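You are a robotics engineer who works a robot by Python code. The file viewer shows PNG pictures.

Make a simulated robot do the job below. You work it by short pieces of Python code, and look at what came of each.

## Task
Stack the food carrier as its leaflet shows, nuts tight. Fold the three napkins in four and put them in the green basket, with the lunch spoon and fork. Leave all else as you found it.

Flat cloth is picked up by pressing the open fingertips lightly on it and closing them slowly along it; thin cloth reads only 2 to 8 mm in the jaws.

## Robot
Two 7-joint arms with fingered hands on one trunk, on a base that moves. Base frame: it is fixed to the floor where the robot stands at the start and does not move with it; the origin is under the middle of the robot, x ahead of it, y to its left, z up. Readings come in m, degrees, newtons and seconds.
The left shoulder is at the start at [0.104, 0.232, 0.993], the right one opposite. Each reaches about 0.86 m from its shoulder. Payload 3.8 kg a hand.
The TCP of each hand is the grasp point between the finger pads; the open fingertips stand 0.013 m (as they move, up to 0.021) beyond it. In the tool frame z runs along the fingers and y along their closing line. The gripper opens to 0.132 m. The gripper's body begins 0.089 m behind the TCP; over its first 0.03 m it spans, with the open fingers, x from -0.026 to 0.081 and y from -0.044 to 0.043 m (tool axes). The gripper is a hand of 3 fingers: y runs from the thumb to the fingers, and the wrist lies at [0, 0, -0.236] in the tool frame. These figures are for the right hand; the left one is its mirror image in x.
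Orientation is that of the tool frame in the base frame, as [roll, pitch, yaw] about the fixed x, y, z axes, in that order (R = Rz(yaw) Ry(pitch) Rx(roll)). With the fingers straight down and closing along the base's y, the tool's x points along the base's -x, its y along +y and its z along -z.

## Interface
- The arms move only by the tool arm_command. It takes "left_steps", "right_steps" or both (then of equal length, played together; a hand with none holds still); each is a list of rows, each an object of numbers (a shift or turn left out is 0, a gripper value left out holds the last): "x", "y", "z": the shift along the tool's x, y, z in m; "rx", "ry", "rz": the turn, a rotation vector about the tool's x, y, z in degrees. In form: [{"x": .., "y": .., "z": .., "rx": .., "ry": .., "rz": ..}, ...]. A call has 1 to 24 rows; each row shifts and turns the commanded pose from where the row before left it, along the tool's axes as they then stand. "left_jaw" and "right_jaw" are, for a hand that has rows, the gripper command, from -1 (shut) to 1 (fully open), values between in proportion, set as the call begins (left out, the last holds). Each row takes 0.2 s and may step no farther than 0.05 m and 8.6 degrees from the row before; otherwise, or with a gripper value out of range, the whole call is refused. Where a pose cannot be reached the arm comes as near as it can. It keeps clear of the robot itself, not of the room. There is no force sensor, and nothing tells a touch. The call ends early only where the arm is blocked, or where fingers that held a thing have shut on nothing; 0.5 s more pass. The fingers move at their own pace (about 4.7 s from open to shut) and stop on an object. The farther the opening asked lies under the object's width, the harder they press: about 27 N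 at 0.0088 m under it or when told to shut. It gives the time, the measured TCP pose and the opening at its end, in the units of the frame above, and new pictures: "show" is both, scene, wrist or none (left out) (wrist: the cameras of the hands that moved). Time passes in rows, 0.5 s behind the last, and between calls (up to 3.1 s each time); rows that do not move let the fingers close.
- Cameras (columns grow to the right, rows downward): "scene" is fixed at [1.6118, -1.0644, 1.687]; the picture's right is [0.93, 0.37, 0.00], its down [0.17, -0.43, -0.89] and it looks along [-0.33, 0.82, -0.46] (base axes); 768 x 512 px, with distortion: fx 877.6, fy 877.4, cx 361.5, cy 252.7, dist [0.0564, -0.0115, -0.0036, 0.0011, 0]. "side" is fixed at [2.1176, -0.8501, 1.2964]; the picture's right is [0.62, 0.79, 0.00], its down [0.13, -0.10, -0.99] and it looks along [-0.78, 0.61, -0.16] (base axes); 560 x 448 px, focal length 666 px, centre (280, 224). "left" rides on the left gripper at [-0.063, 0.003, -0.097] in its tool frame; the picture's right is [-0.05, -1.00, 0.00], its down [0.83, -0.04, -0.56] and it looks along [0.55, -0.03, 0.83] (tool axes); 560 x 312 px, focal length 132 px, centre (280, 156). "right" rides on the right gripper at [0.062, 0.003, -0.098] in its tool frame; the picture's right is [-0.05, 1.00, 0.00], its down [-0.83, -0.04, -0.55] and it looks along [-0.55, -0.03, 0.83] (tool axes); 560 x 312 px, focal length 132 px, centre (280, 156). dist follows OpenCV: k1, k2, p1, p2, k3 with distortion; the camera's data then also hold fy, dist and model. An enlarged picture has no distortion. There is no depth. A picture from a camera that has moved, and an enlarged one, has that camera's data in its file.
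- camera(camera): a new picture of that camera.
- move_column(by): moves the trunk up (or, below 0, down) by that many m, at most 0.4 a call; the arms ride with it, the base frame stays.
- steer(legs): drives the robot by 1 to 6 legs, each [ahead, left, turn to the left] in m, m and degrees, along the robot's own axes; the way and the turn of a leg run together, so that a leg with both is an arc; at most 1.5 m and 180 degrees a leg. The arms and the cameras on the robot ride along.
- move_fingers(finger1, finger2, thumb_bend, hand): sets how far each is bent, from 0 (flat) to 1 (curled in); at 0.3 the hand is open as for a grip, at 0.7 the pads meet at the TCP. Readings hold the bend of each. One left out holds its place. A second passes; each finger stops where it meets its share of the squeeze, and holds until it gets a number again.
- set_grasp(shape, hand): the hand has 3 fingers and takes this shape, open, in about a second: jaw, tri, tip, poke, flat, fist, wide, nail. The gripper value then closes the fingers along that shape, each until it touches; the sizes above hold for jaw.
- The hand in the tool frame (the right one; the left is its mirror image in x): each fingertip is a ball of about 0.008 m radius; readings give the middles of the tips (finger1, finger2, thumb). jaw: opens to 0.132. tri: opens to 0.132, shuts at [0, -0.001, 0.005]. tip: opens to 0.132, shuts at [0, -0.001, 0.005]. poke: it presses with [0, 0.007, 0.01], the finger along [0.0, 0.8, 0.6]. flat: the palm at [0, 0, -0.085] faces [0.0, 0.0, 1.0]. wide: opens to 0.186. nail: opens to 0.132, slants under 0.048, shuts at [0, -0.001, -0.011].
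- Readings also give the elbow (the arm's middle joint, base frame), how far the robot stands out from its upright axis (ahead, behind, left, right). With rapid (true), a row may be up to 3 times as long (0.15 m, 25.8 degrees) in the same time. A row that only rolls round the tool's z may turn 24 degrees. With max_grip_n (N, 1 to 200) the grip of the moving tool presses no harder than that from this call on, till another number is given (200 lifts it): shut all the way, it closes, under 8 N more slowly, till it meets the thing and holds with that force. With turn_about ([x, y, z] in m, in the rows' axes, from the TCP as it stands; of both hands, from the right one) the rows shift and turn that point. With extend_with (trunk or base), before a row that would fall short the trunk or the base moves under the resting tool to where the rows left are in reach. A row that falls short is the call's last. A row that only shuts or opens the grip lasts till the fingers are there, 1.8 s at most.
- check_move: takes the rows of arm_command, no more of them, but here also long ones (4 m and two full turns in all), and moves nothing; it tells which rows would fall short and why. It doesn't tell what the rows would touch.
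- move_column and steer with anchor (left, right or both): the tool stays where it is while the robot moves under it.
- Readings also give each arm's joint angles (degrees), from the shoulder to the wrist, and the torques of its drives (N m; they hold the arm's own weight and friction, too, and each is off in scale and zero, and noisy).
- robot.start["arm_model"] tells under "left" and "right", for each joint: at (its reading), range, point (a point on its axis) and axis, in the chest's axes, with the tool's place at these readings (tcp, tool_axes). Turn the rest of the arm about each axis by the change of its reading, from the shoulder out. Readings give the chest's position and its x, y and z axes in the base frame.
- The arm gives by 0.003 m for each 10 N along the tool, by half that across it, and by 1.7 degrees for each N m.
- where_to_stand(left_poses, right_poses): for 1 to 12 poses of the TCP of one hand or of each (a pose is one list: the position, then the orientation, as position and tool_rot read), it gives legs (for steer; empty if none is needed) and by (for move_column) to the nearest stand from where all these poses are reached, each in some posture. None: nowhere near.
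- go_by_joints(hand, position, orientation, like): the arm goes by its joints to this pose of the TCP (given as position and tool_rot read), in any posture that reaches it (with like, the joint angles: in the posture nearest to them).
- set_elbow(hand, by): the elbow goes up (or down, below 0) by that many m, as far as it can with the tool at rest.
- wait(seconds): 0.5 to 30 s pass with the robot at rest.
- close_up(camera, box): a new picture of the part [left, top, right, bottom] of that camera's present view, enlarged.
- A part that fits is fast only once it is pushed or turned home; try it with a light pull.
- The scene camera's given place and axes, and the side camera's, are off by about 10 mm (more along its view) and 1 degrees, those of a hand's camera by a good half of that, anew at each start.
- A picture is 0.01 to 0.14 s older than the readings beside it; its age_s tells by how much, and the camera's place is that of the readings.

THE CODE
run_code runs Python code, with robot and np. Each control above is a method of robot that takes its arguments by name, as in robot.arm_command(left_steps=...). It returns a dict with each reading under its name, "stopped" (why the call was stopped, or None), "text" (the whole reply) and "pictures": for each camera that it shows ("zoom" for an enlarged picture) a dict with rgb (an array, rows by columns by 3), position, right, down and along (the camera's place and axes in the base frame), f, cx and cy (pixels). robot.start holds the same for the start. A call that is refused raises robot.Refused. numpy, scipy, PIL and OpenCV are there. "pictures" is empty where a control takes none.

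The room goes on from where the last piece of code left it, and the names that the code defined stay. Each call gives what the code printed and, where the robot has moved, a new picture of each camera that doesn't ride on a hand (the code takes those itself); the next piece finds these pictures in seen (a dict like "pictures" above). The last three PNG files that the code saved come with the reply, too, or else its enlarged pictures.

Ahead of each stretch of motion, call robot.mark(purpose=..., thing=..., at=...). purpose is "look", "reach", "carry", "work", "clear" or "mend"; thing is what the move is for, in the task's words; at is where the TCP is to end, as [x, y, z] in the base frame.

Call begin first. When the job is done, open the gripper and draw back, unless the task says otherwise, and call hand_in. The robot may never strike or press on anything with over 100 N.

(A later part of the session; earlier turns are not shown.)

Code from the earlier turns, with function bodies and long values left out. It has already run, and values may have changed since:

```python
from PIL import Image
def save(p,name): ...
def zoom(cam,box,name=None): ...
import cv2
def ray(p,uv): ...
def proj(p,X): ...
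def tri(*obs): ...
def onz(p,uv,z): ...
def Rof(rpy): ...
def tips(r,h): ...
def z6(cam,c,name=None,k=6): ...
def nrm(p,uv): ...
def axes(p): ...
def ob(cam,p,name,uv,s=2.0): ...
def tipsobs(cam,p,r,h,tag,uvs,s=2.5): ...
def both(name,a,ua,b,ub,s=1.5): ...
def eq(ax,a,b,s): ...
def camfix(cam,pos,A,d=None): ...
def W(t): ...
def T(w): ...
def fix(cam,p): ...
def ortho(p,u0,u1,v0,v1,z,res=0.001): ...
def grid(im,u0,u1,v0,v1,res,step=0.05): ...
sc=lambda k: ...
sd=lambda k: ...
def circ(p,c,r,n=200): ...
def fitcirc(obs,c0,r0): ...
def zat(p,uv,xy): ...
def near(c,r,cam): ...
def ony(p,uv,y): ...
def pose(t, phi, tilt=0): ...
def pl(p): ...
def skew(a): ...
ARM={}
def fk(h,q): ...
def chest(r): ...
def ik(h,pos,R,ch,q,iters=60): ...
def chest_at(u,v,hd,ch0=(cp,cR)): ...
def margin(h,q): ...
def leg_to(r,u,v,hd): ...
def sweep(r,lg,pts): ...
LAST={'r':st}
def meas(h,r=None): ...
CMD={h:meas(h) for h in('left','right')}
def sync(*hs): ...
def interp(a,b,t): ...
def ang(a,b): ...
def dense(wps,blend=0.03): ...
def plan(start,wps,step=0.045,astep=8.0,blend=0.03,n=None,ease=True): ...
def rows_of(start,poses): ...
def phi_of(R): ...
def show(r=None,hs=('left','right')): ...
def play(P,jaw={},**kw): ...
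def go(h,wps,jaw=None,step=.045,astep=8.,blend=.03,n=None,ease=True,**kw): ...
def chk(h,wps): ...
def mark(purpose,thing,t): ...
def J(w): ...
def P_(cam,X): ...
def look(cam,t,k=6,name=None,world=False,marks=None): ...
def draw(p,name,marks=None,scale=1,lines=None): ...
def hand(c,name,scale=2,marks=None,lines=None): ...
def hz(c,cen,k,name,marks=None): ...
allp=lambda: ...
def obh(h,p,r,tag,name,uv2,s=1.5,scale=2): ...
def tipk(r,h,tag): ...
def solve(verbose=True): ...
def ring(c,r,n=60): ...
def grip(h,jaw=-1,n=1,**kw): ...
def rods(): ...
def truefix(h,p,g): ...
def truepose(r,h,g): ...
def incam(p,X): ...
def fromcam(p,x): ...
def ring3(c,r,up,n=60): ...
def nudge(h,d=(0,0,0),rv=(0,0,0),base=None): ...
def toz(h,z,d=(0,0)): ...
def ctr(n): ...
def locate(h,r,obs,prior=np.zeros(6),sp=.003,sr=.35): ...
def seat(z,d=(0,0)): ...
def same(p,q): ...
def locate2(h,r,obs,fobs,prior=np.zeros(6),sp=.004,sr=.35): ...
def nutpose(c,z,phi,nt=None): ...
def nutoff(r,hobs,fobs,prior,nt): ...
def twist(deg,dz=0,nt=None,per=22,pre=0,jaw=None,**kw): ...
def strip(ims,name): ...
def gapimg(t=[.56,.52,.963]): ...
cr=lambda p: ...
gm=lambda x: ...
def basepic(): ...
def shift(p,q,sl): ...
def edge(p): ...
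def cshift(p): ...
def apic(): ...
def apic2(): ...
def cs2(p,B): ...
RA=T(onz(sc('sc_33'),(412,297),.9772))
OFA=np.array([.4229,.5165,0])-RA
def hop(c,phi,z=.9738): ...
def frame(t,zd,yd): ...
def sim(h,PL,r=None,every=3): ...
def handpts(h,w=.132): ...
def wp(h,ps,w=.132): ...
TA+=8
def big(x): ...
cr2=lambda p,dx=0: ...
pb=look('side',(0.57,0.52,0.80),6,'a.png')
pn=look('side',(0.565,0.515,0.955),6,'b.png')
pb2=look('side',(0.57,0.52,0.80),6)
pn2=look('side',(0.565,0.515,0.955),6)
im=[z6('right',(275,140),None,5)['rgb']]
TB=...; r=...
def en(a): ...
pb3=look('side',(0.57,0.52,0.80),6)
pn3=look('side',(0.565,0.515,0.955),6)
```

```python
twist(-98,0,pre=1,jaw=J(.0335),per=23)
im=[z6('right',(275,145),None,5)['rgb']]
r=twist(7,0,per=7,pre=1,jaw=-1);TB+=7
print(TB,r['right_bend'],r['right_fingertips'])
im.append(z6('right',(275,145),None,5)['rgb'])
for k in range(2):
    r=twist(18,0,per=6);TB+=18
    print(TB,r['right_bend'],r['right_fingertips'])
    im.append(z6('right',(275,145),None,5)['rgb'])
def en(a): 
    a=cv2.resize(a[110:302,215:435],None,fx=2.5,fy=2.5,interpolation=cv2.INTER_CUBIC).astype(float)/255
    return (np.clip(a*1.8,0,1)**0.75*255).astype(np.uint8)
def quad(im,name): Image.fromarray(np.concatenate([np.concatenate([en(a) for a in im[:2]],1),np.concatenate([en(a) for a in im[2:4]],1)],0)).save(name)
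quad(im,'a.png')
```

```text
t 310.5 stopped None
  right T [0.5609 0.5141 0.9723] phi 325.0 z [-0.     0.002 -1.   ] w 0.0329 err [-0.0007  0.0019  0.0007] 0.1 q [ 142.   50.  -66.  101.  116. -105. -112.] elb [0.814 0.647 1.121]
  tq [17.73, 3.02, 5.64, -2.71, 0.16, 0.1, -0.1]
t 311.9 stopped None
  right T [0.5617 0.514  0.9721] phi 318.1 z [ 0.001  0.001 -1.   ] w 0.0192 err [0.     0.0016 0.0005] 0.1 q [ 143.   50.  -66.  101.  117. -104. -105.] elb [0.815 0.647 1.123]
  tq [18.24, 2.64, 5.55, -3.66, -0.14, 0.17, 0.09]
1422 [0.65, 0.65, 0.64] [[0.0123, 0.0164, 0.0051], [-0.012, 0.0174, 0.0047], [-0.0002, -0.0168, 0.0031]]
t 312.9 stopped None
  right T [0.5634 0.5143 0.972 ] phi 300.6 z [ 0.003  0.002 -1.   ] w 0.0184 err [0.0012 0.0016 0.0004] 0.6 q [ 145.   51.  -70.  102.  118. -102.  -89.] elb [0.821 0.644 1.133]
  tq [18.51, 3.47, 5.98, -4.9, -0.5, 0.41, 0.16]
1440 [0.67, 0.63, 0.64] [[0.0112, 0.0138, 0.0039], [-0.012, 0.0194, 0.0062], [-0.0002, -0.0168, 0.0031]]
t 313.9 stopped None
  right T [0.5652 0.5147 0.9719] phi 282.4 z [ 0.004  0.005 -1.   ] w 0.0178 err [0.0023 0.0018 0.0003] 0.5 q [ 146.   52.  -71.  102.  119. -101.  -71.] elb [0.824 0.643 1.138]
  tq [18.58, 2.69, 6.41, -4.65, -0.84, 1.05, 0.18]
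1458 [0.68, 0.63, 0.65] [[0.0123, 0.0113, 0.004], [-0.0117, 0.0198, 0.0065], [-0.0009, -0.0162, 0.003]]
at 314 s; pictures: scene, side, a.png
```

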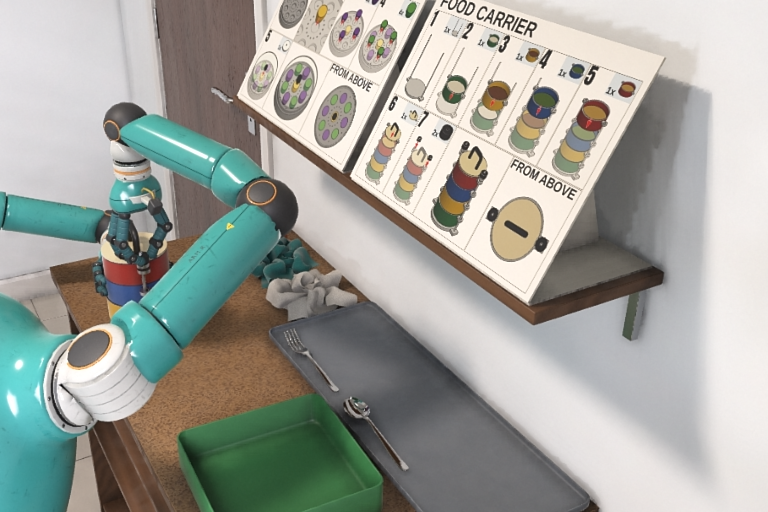

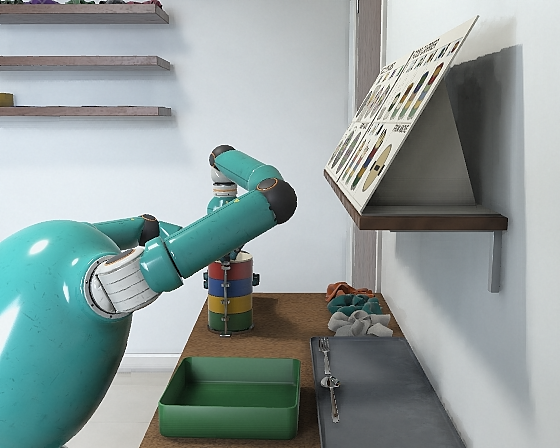

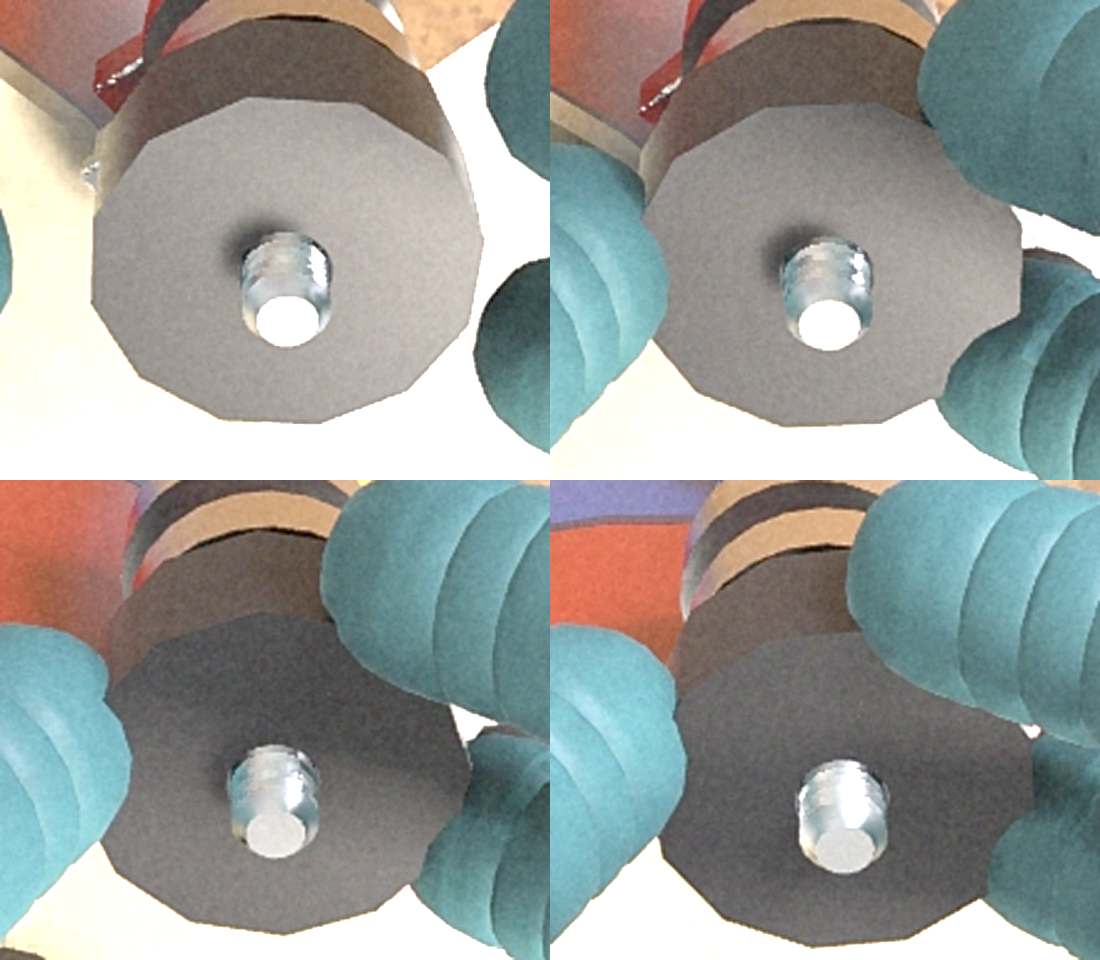

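```python
mark('reach','nut',(RA+OFA)[:2].tolist()+[0.9725])
r=hop(RA+OFA,310,z=.9725)
p=hz('right',(285,140),5,'a.png')
p=look('scene',(0.42,0.525,0.97),6,'b.png')
```

```text
t 317.1 stopped None
  right T [0.4215 0.5204 0.9732] phi 309.8 z [-0.004  0.002 -1.   ] w 0.0356 err [-0.0002  0.0023  0.0007] 0.3 q [ 147.   27.  -74.   63.  109. -105. -113.] elb [0.703 0.576 1.124]
at 317 s; pictures: scene, side, a.png, b.png
```

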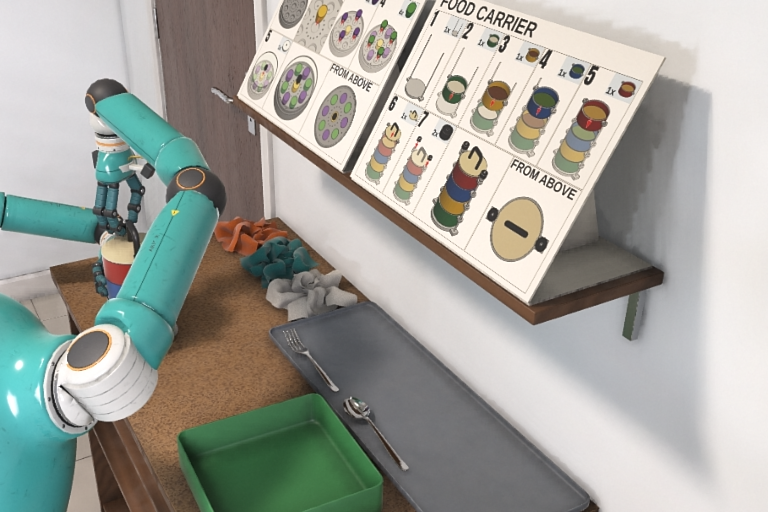

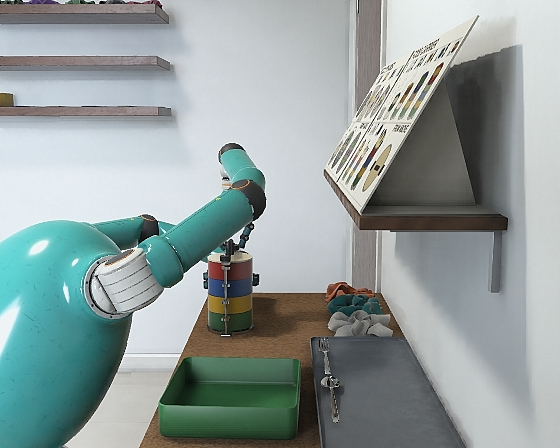

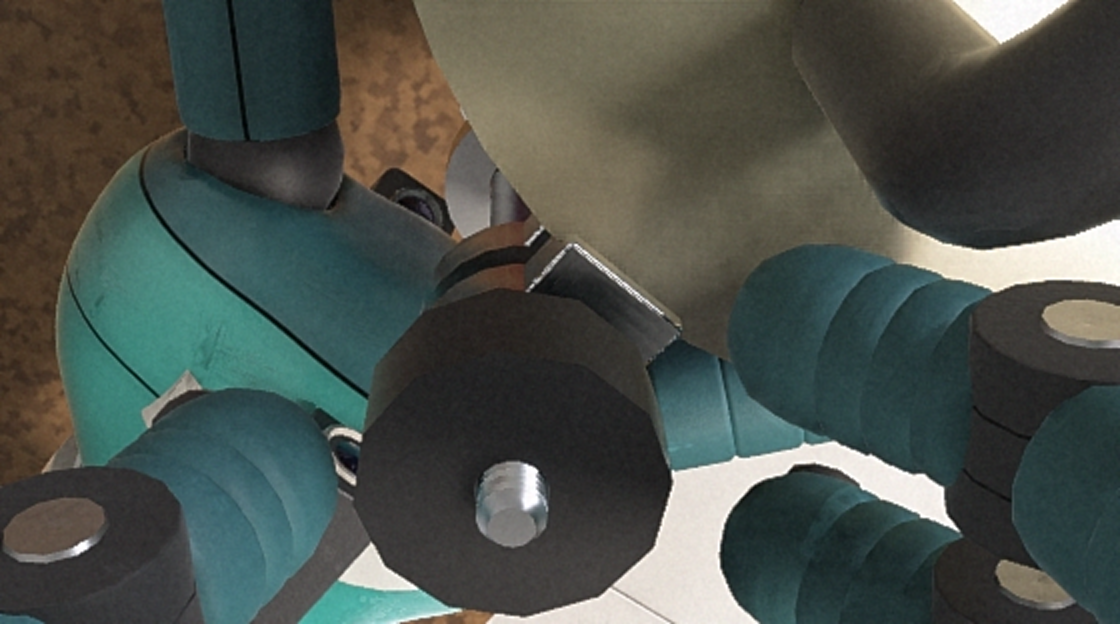

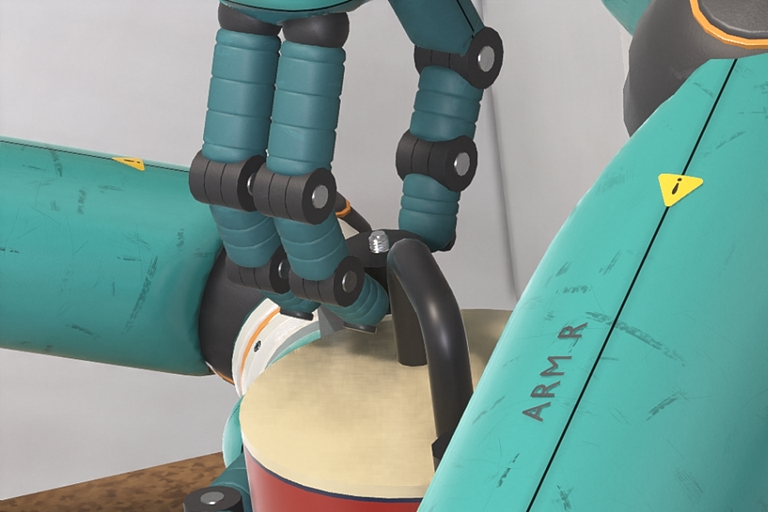

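```python
mark('work','nut',(RA+OFA)[:2].tolist()+[0.9725])
p,R=CMD['right'];tgt=(p+R@np.array([0,-0.0027,0]),R)
im=[z6('right',(275,145),None,5)['rgb']]
play({'right':[tgt,tgt]},{'right':-1})
im=[z6('right',(275,145),None,5)['rgb']]
for k in range(2):
    r=twist(18,0,per=6);TA+=18
    print(TA,r['right_bend'],r['right_fingertips'])
    im.append(z6('right',(275,145),None,5)['rgb'])
quad(im+[im[-1]*0],'a.png')
```

```text
t 318.0 stopped None
  right T [0.4202 0.522  0.9733] phi 309.8 z [-0.004  0.002 -1.   ] w 0.0173 err [0.0002 0.0018 0.0008] 0.3 q [ 147.   27.  -74.   63.  109. -105. -114.] elb [0.703 0.575 1.124]
t 319.0 stopped None
  right T [0.4208 0.5239 0.9728] phi 292.6 z [ 0.003  0.001 -1.   ] w 0.0173 err [0.0003 0.0035 0.0003] 0.6 q [ 148.   27.  -74.   62.  110. -105.  -97.] elb [0.703 0.574 1.125]
  tq [23.28, 4.16, 6.49, -2.55, 0.47, 0.58, 0.36]
1162.1999999999998 [0.66, 0.64, 0.65] [[0.0122, 0.0144, 0.0049], [-0.0121, 0.0183, 0.0051], [0.0001, -0.0168, 0.0041]]
t 319.9 stopped None
  right T [0.4233 0.5232 0.9728] phi 274.3 z [ 0.005  0.    -1.   ] w 0.0162 err [0.0021 0.0027 0.0003] 0.4 q [ 148.   27.  -76.   63.  112. -104.  -79.] elb [0.705 0.573 1.13 ]
  tq [22.31, 4.31, 7.21, -3.21, -0.1, 1.66, 0.15]
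1180.1999999999998 [0.7, 0.63, 0.65] [[0.0113, 0.0098, 0.0028], [-0.0121, 0.0189, 0.0051], [-0.0002, -0.0159, 0.003]]
at 320 s; pictures: scene, side, a.png
```

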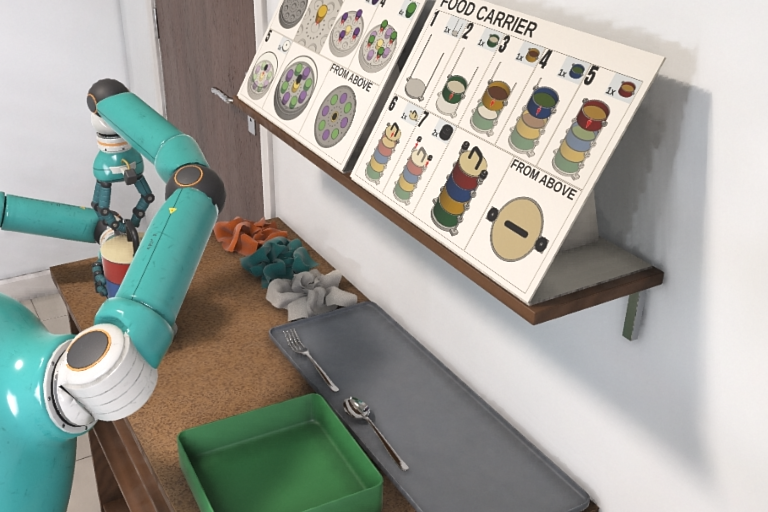

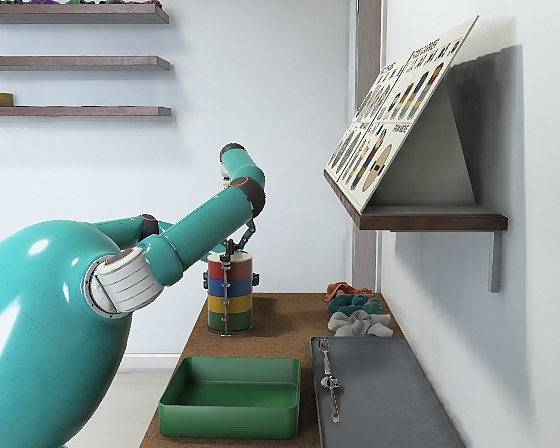

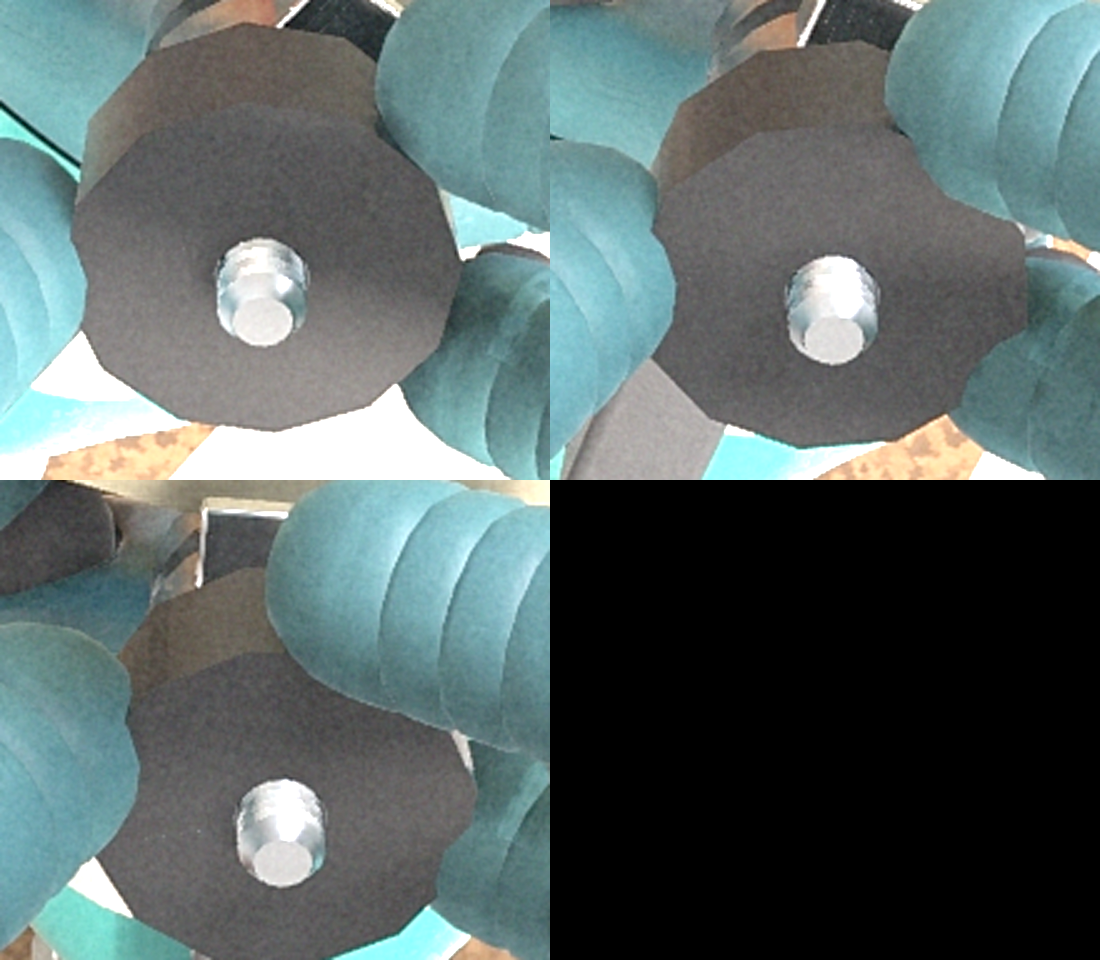

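```python
p=hand('left','a.png')
p=look('side',(0.49,0.52,0.87),3.6,'b.png')
p=look('scene',(0.44,0.52,0.95),8,'c.png')
```

```text
at 320 s; pictures: a.png, b.png, c.png
```

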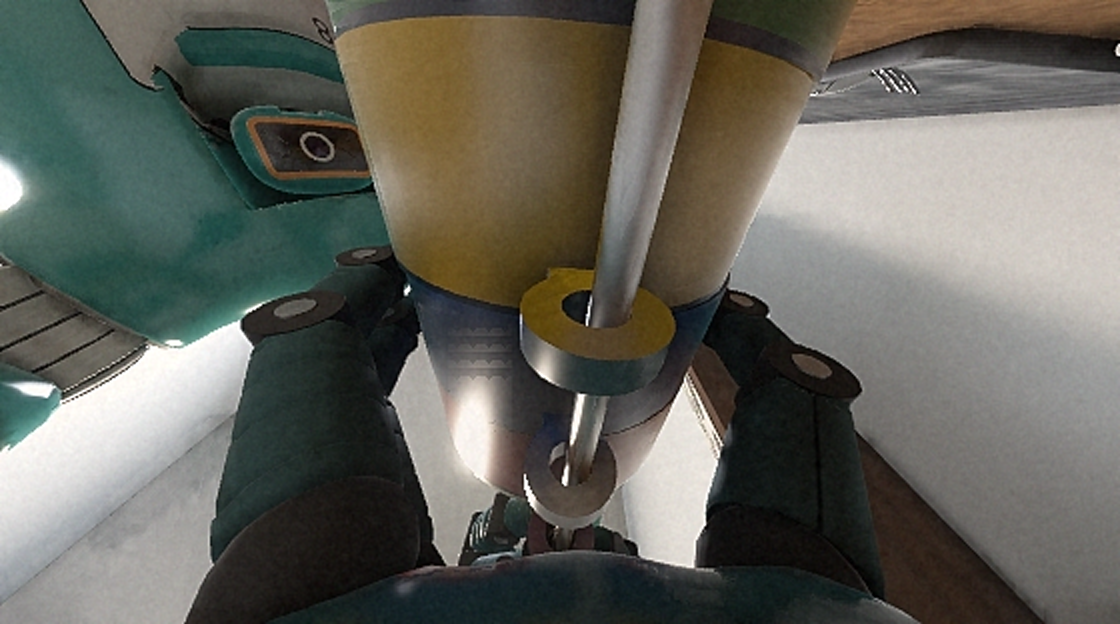

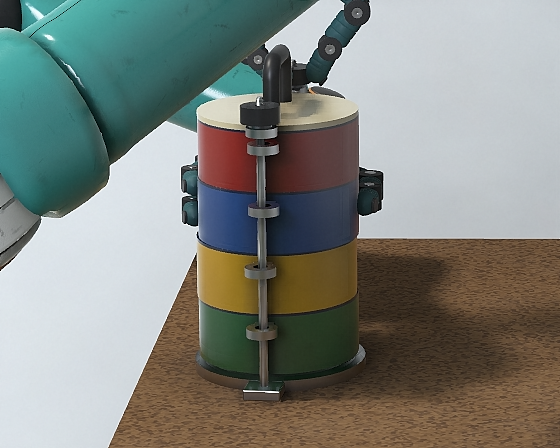

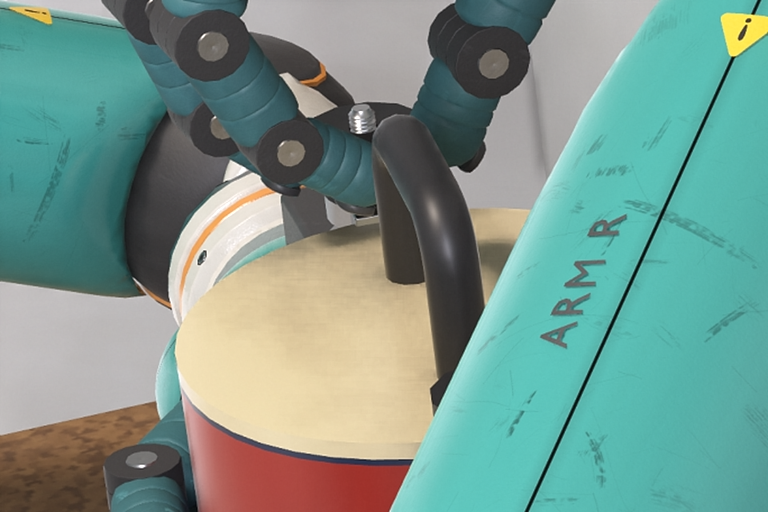

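```python
p1=z6('left',(300,30),None,4);p2=z6('left',(290,150),None,4);p3=z6('left',(290,225),None,4)
def g(a,k=1.6): return (np.clip(a/255*k,0,1)**0.7*255).astype(np.uint8)
Image.fromarray(np.concatenate([cv2.resize(g(p['rgb']),None,fx=1.5,fy=1.5,interpolation=cv2.INTER_CUBIC) for p in (p1,p2,p3)],0)).save('a.png')
q1=look('side',(0.49,0.52,0.93),6);q2=look('side',(0.49,0.52,0.815),6)
Image.fromarray(np.concatenate([cv2.resize(g(p['rgb'],1.2),None,fx=2,fy=2,interpolation=cv2.INTER_CUBIC) for p in (q1,)],0)).save('b.png')
Image.fromarray(np.concatenate([cv2.resize(g(p['rgb'],1.4),None,fx=2,fy=2,interpolation=cv2.INTER_CUBIC) for p in (q2,)],0)).save('c.png')
```

```text
at 320 s; pictures: a.png, b.png, c.png
```

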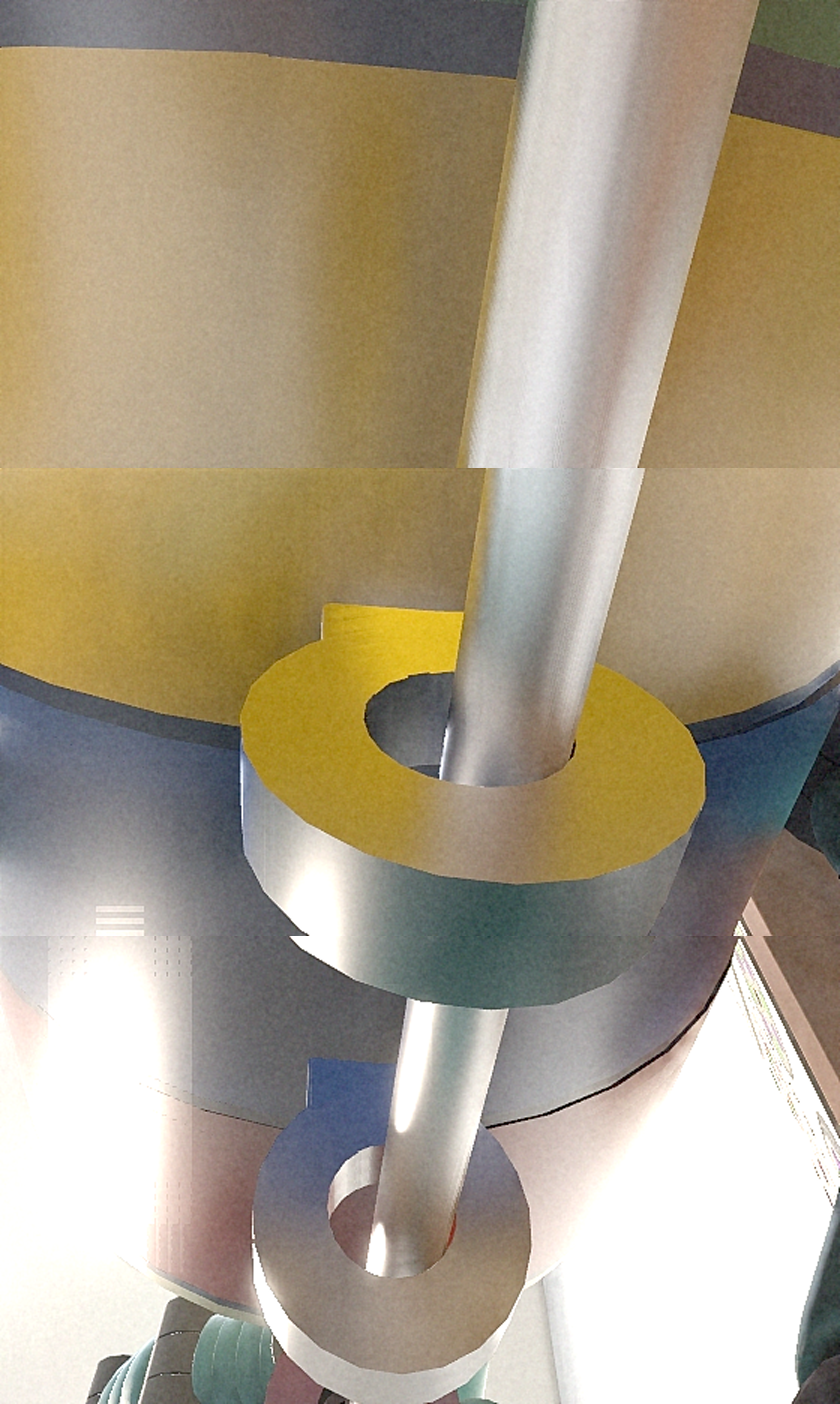

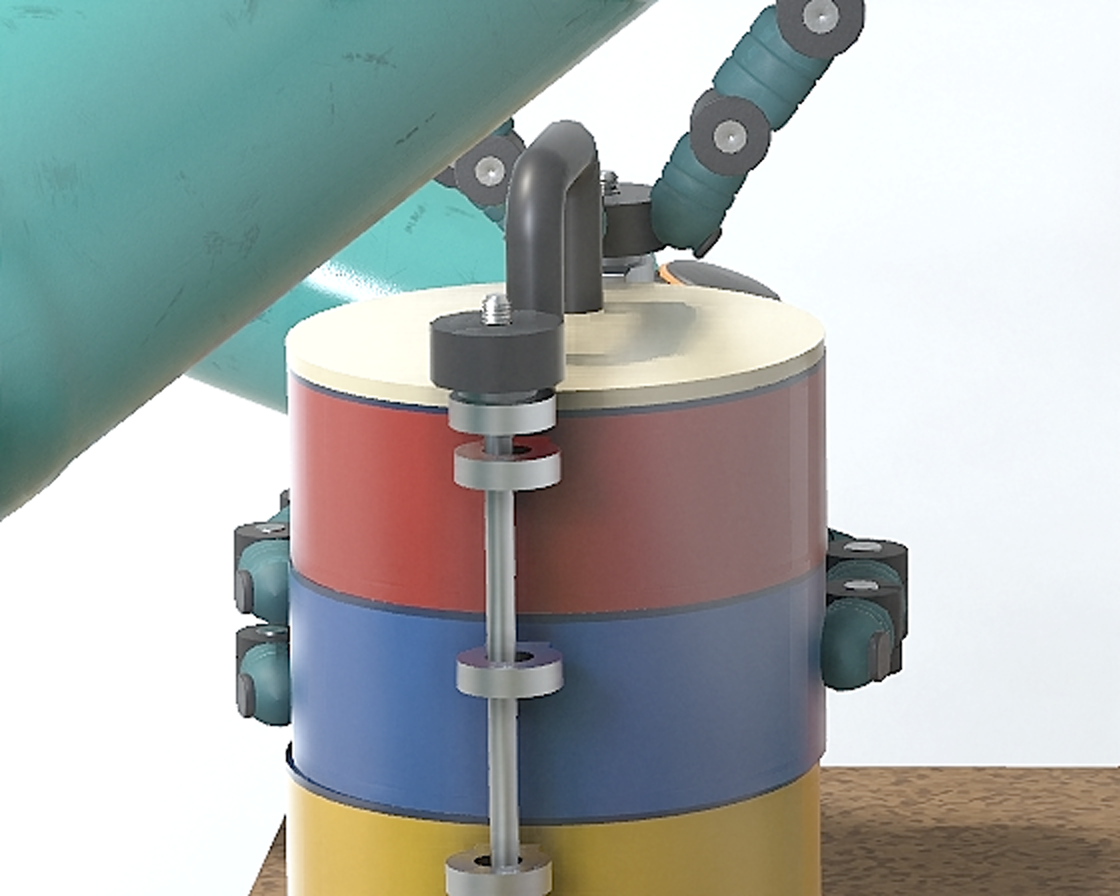

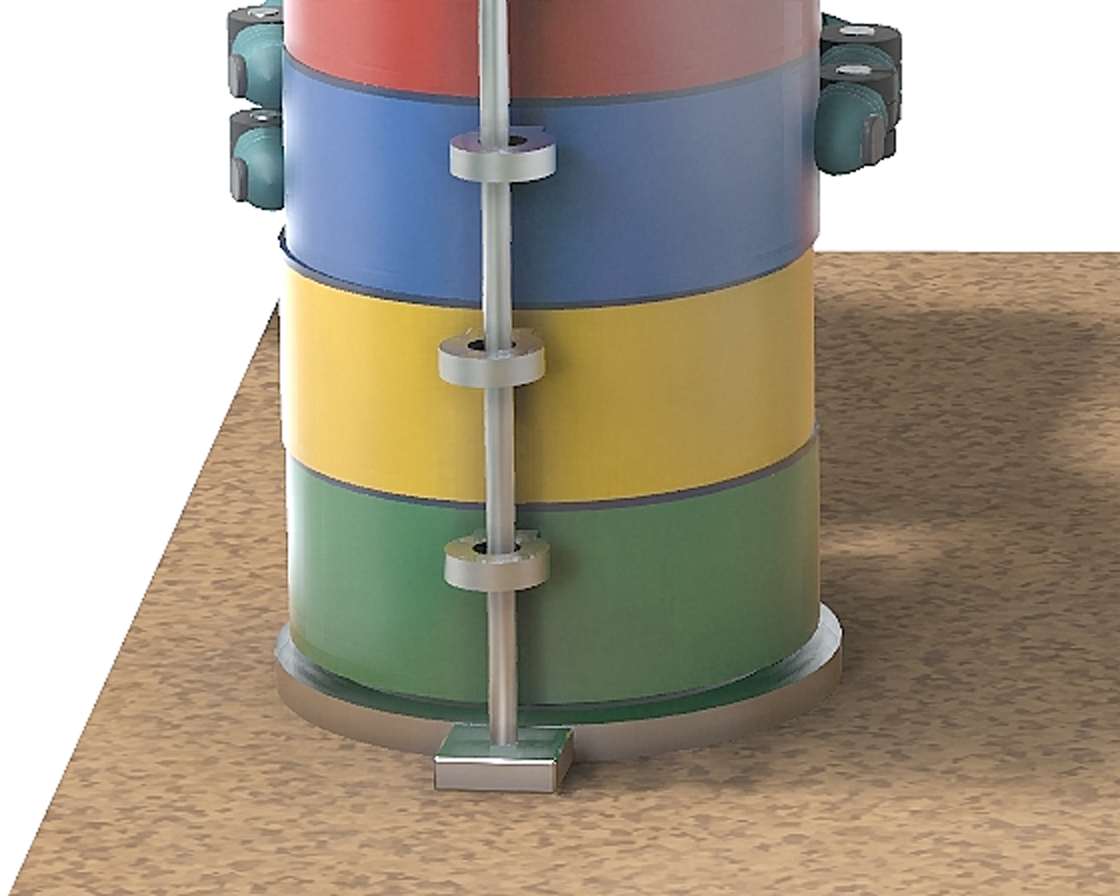

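```python
NP={}
for nm,u in(('orange',.205),('teal',.35),('white',.51)):
    NP[nm]=(look('scene',(u,.87,.785),6),look('side',(u,.87,.785),6))
for nm,f in zip(NP,('a.png','b.png','c.png')):
    a=cv2.resize(NP[nm][0]['rgb'],None,fx=1.5,fy=1.5,interpolation=cv2.INTER_CUBIC)
    Image.fromarray(a).save(f)
```

```text
at 320 s; pictures: a.png, b.png, c.png
```

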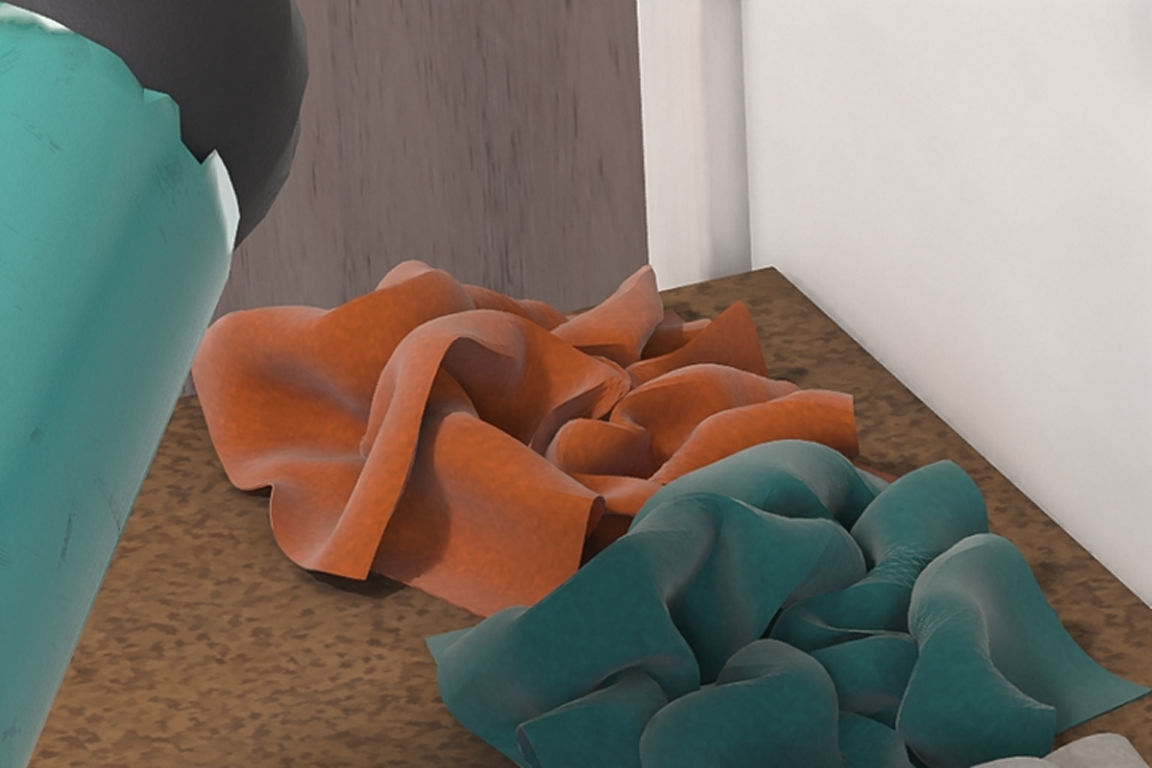

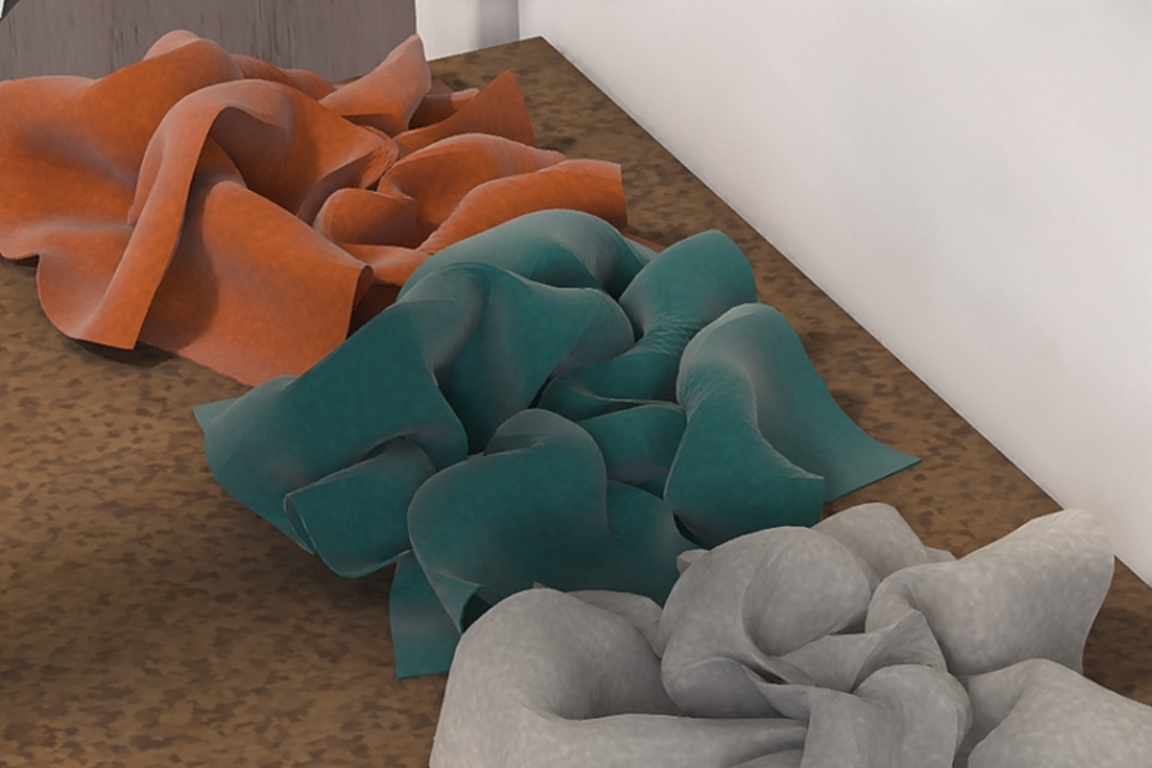

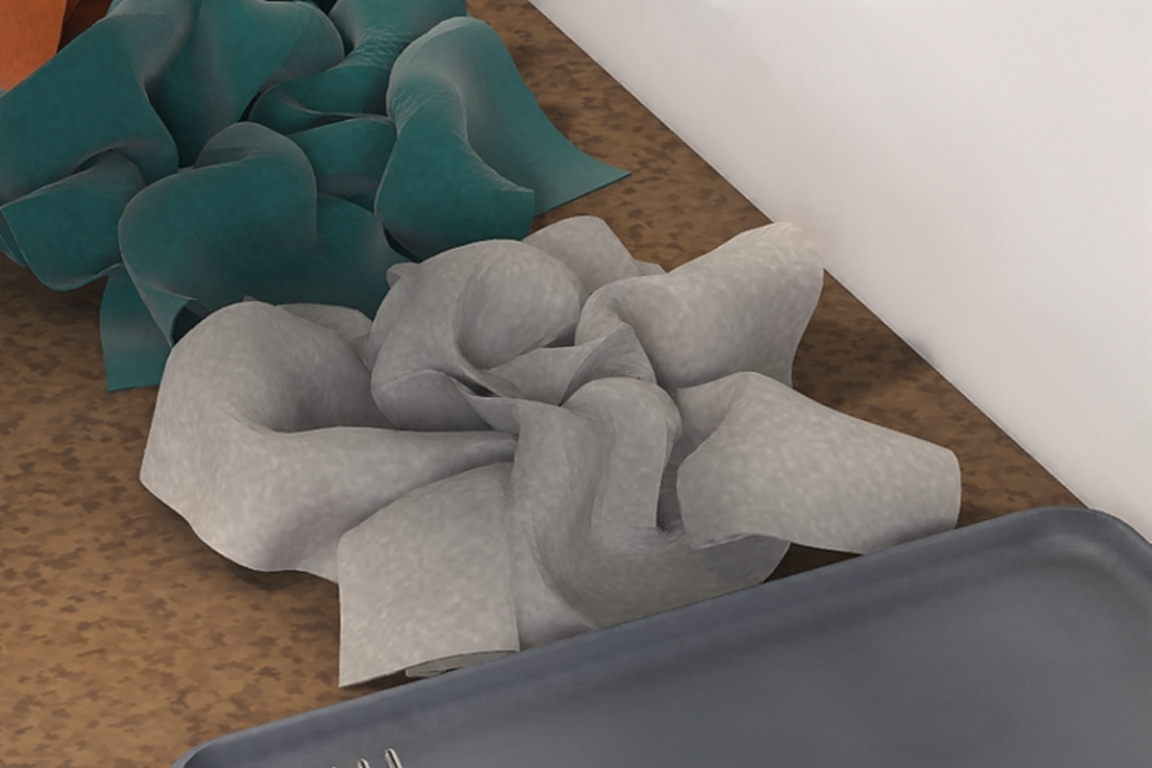

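```python
print(robot.start['chest position'],robot.start['chest axes'],robot.start['trunk travel left (down, up)'])
for h in('left','right'): print(np.degrees(ARM[h]['lim']).round())
sdn=look('side',(.40,.87,.785),6)
Image.fromarray(cv2.resize(sdn['rgb'],None,fx=2,fy=2,interpolation=cv2.INTER_CUBIC)).save('a.png')
scn=look('scene',(.36,.80,.77),2.6)
im=ortho(fix('scene',scn),0.05,0.7,0.55,1.0,0.768,0.0006);Image.fromarray(grid(im,0.05,0.7,0.55,1.0,0.0006)).save('b.png')
Image.fromarray(seen['scene']['rgb']).save('c.png')
```

```text
[0.0589, -0.0001, 0.9794] [[0.83, 0.0, -0.5577], [0.0, 1.0, 0.0], [0.5577, 0.0, 0.83]] [-0.276, 0.206]
[[ -66.  170.]
 [ -23.  147.]
 [-147.  147.]
 [   2.  144.]
 [-164.  164.]
 [-115.  115.]
 [-172.  172.]]
[[ -66.  170.]
 [ -23.  147.]
 [-147.  147.]
 [   2.  144.]
 [-164.  164.]
 [-115.  115.]
 [-172.  172.]]
at 320 s; pictures: a.png, b.png, c.png
```

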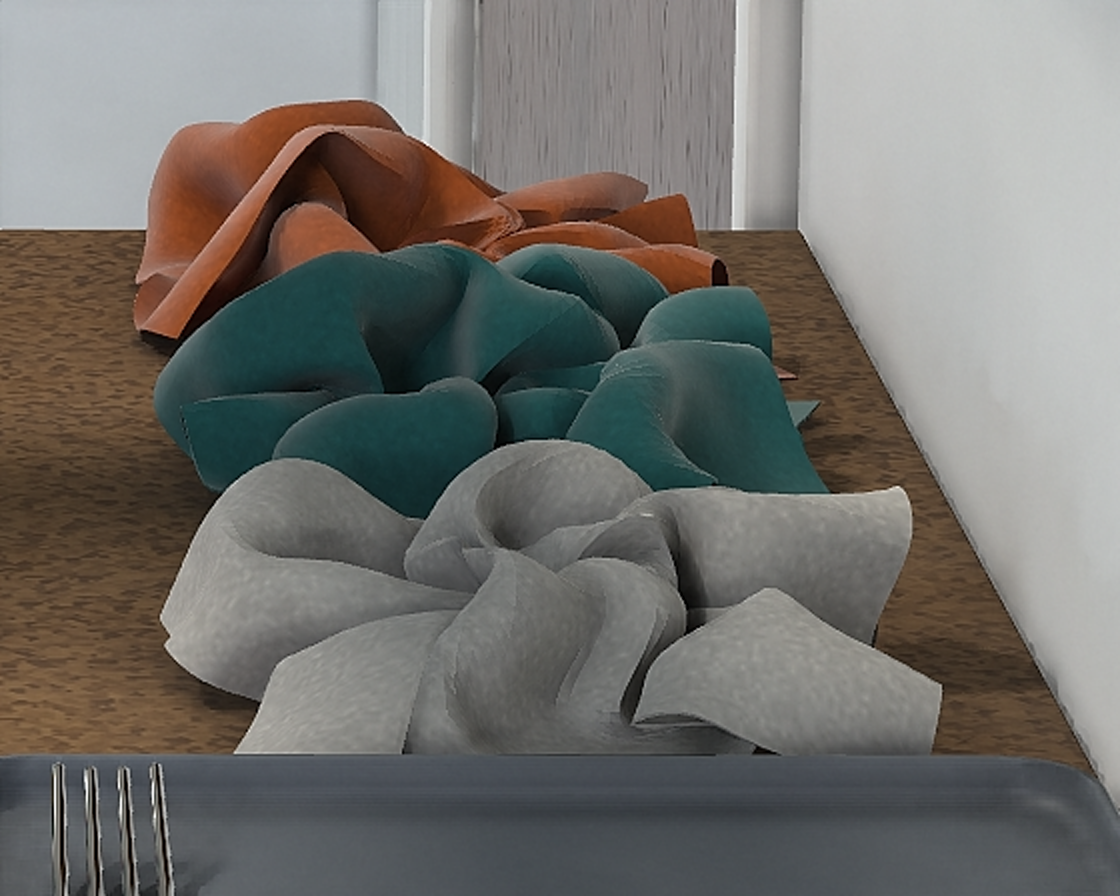

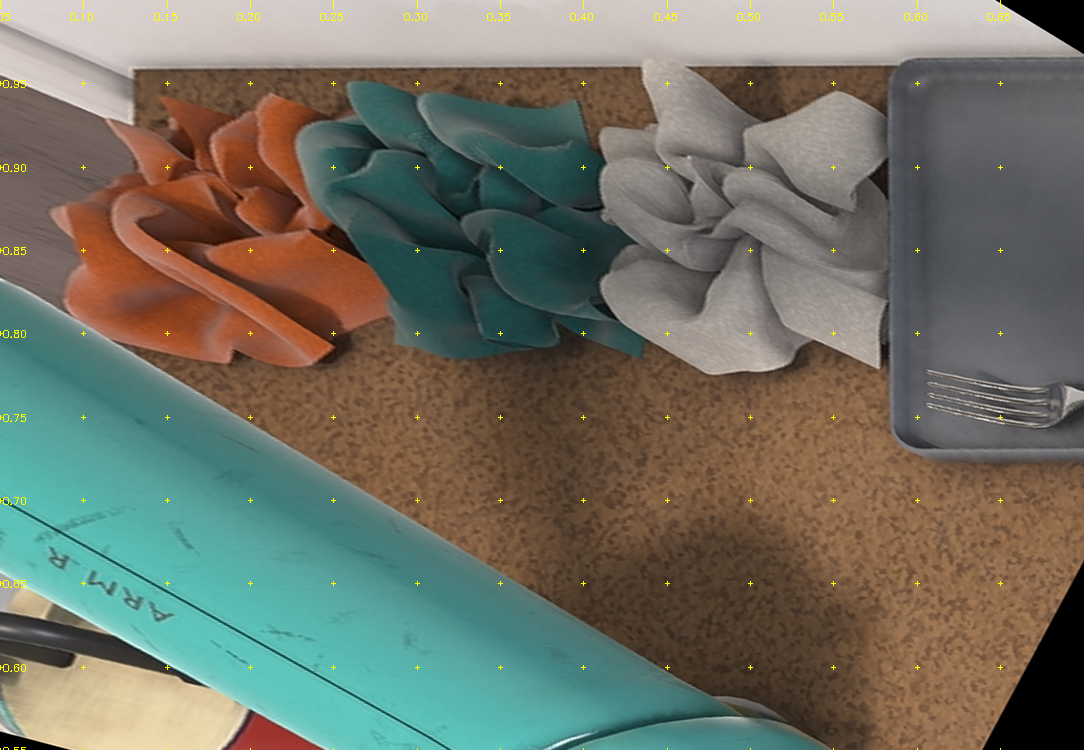

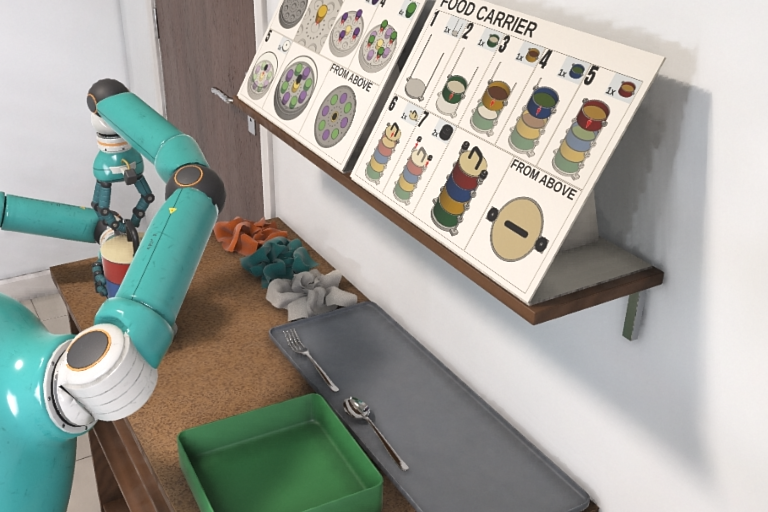

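```python
mark('clear','food carrier',(0.33,0.515,0.89))
pL,RL=CMD['left'];pR,RR=CMD['right']
PLl=[CMD['left']]*4+plan(CMD['left'],[(W([0.41,0.5225,0.884]),RL),(W([0.335,0.517,0.89]),RL)],step=.03)
PLr=[CMD['right']]*4+plan(CMD['right'],[toz('right',1.05)],step=.02)
print(len(PLl),len(PLr))
r=play({'left':PLl,'right':PLr},{'left':1,'right':J(.06)},max_grip_n=200)
print(r['right_fingertips'],r['left_fingertips'])
pl=hand('left','a.png')
p=look('scene',(0.49,0.52,0.90),5,'b.png')
```

```text
10 9
t 323.5 stopped None
  left T [0.3389 0.5165 0.89  ] phi 268.6 z [ 1.    -0.024  0.   ] w 0.1312 err [ 0.0039 -0.0005  0.    ] 0.1 q [108.  54. -80.  40.   0. 115. -12.] elb [0.25  0.268 0.945]
  right T [0.4214 0.5224 1.0513] phi 274.1 z [ 0.    -0.002 -1.   ] w 0.0597 err [0.0003 0.0018 0.0013] 0.1 q [ 156.   22.  -75.   46.  113. -112.  -86.] elb [0.694 0.532 1.165]
[[0.0122, 0.038, 0.0058], [-0.012, 0.0369, 0.005], [0.0005, -0.0395, 0.0039]] [[-0.0123, 0.0739, 0.0054], [0.012, 0.0743, 0.0052], [-0.001, -0.0747, 0.0039]]
at 323 s; pictures: scene, side, a.png, b.png
```

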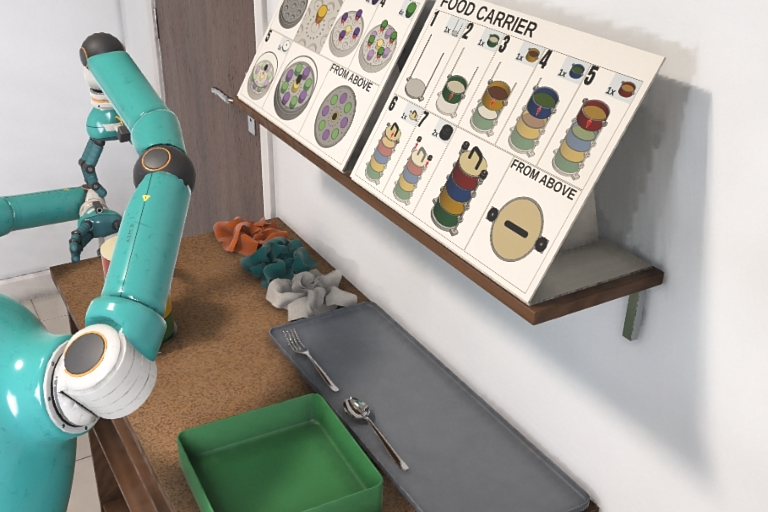

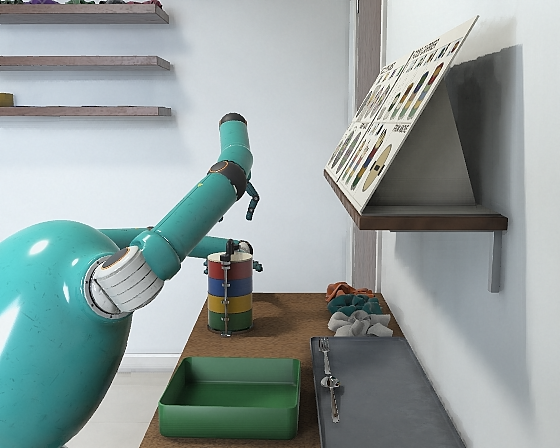

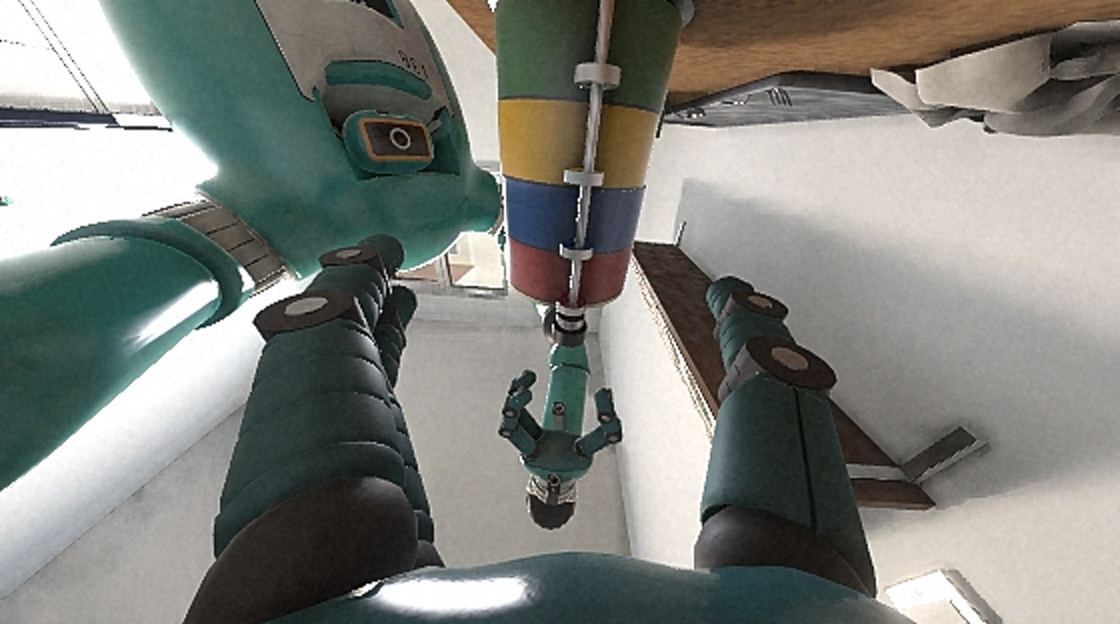

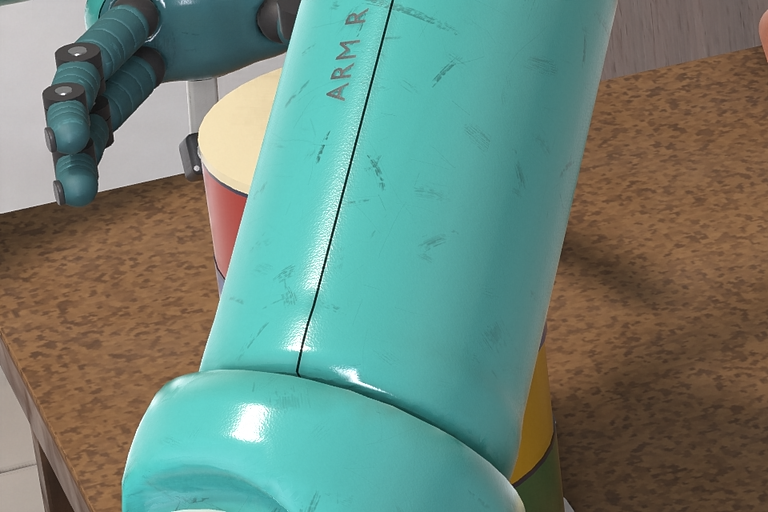

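```python
p1=z6('left',(286,148),None,6);p2=z6('left',(292,100),None,6);p3=z6('left',(295,40),None,6)
def up2(a,k=2): return cv2.resize(a,None,fx=k,fy=k,interpolation=cv2.INTER_CUBIC)
Image.fromarray(up2(g(p1['rgb'],1.5))[::-1,::-1]).save('a.png')
Image.fromarray(np.concatenate([up2(g(p['rgb'],1.5),1.6)[::-1,::-1] for p in(p2,p3)],0)).save('b.png')
p=hand('right','c.png')
```

```text
at 323 s; pictures: a.png, b.png, c.png
```

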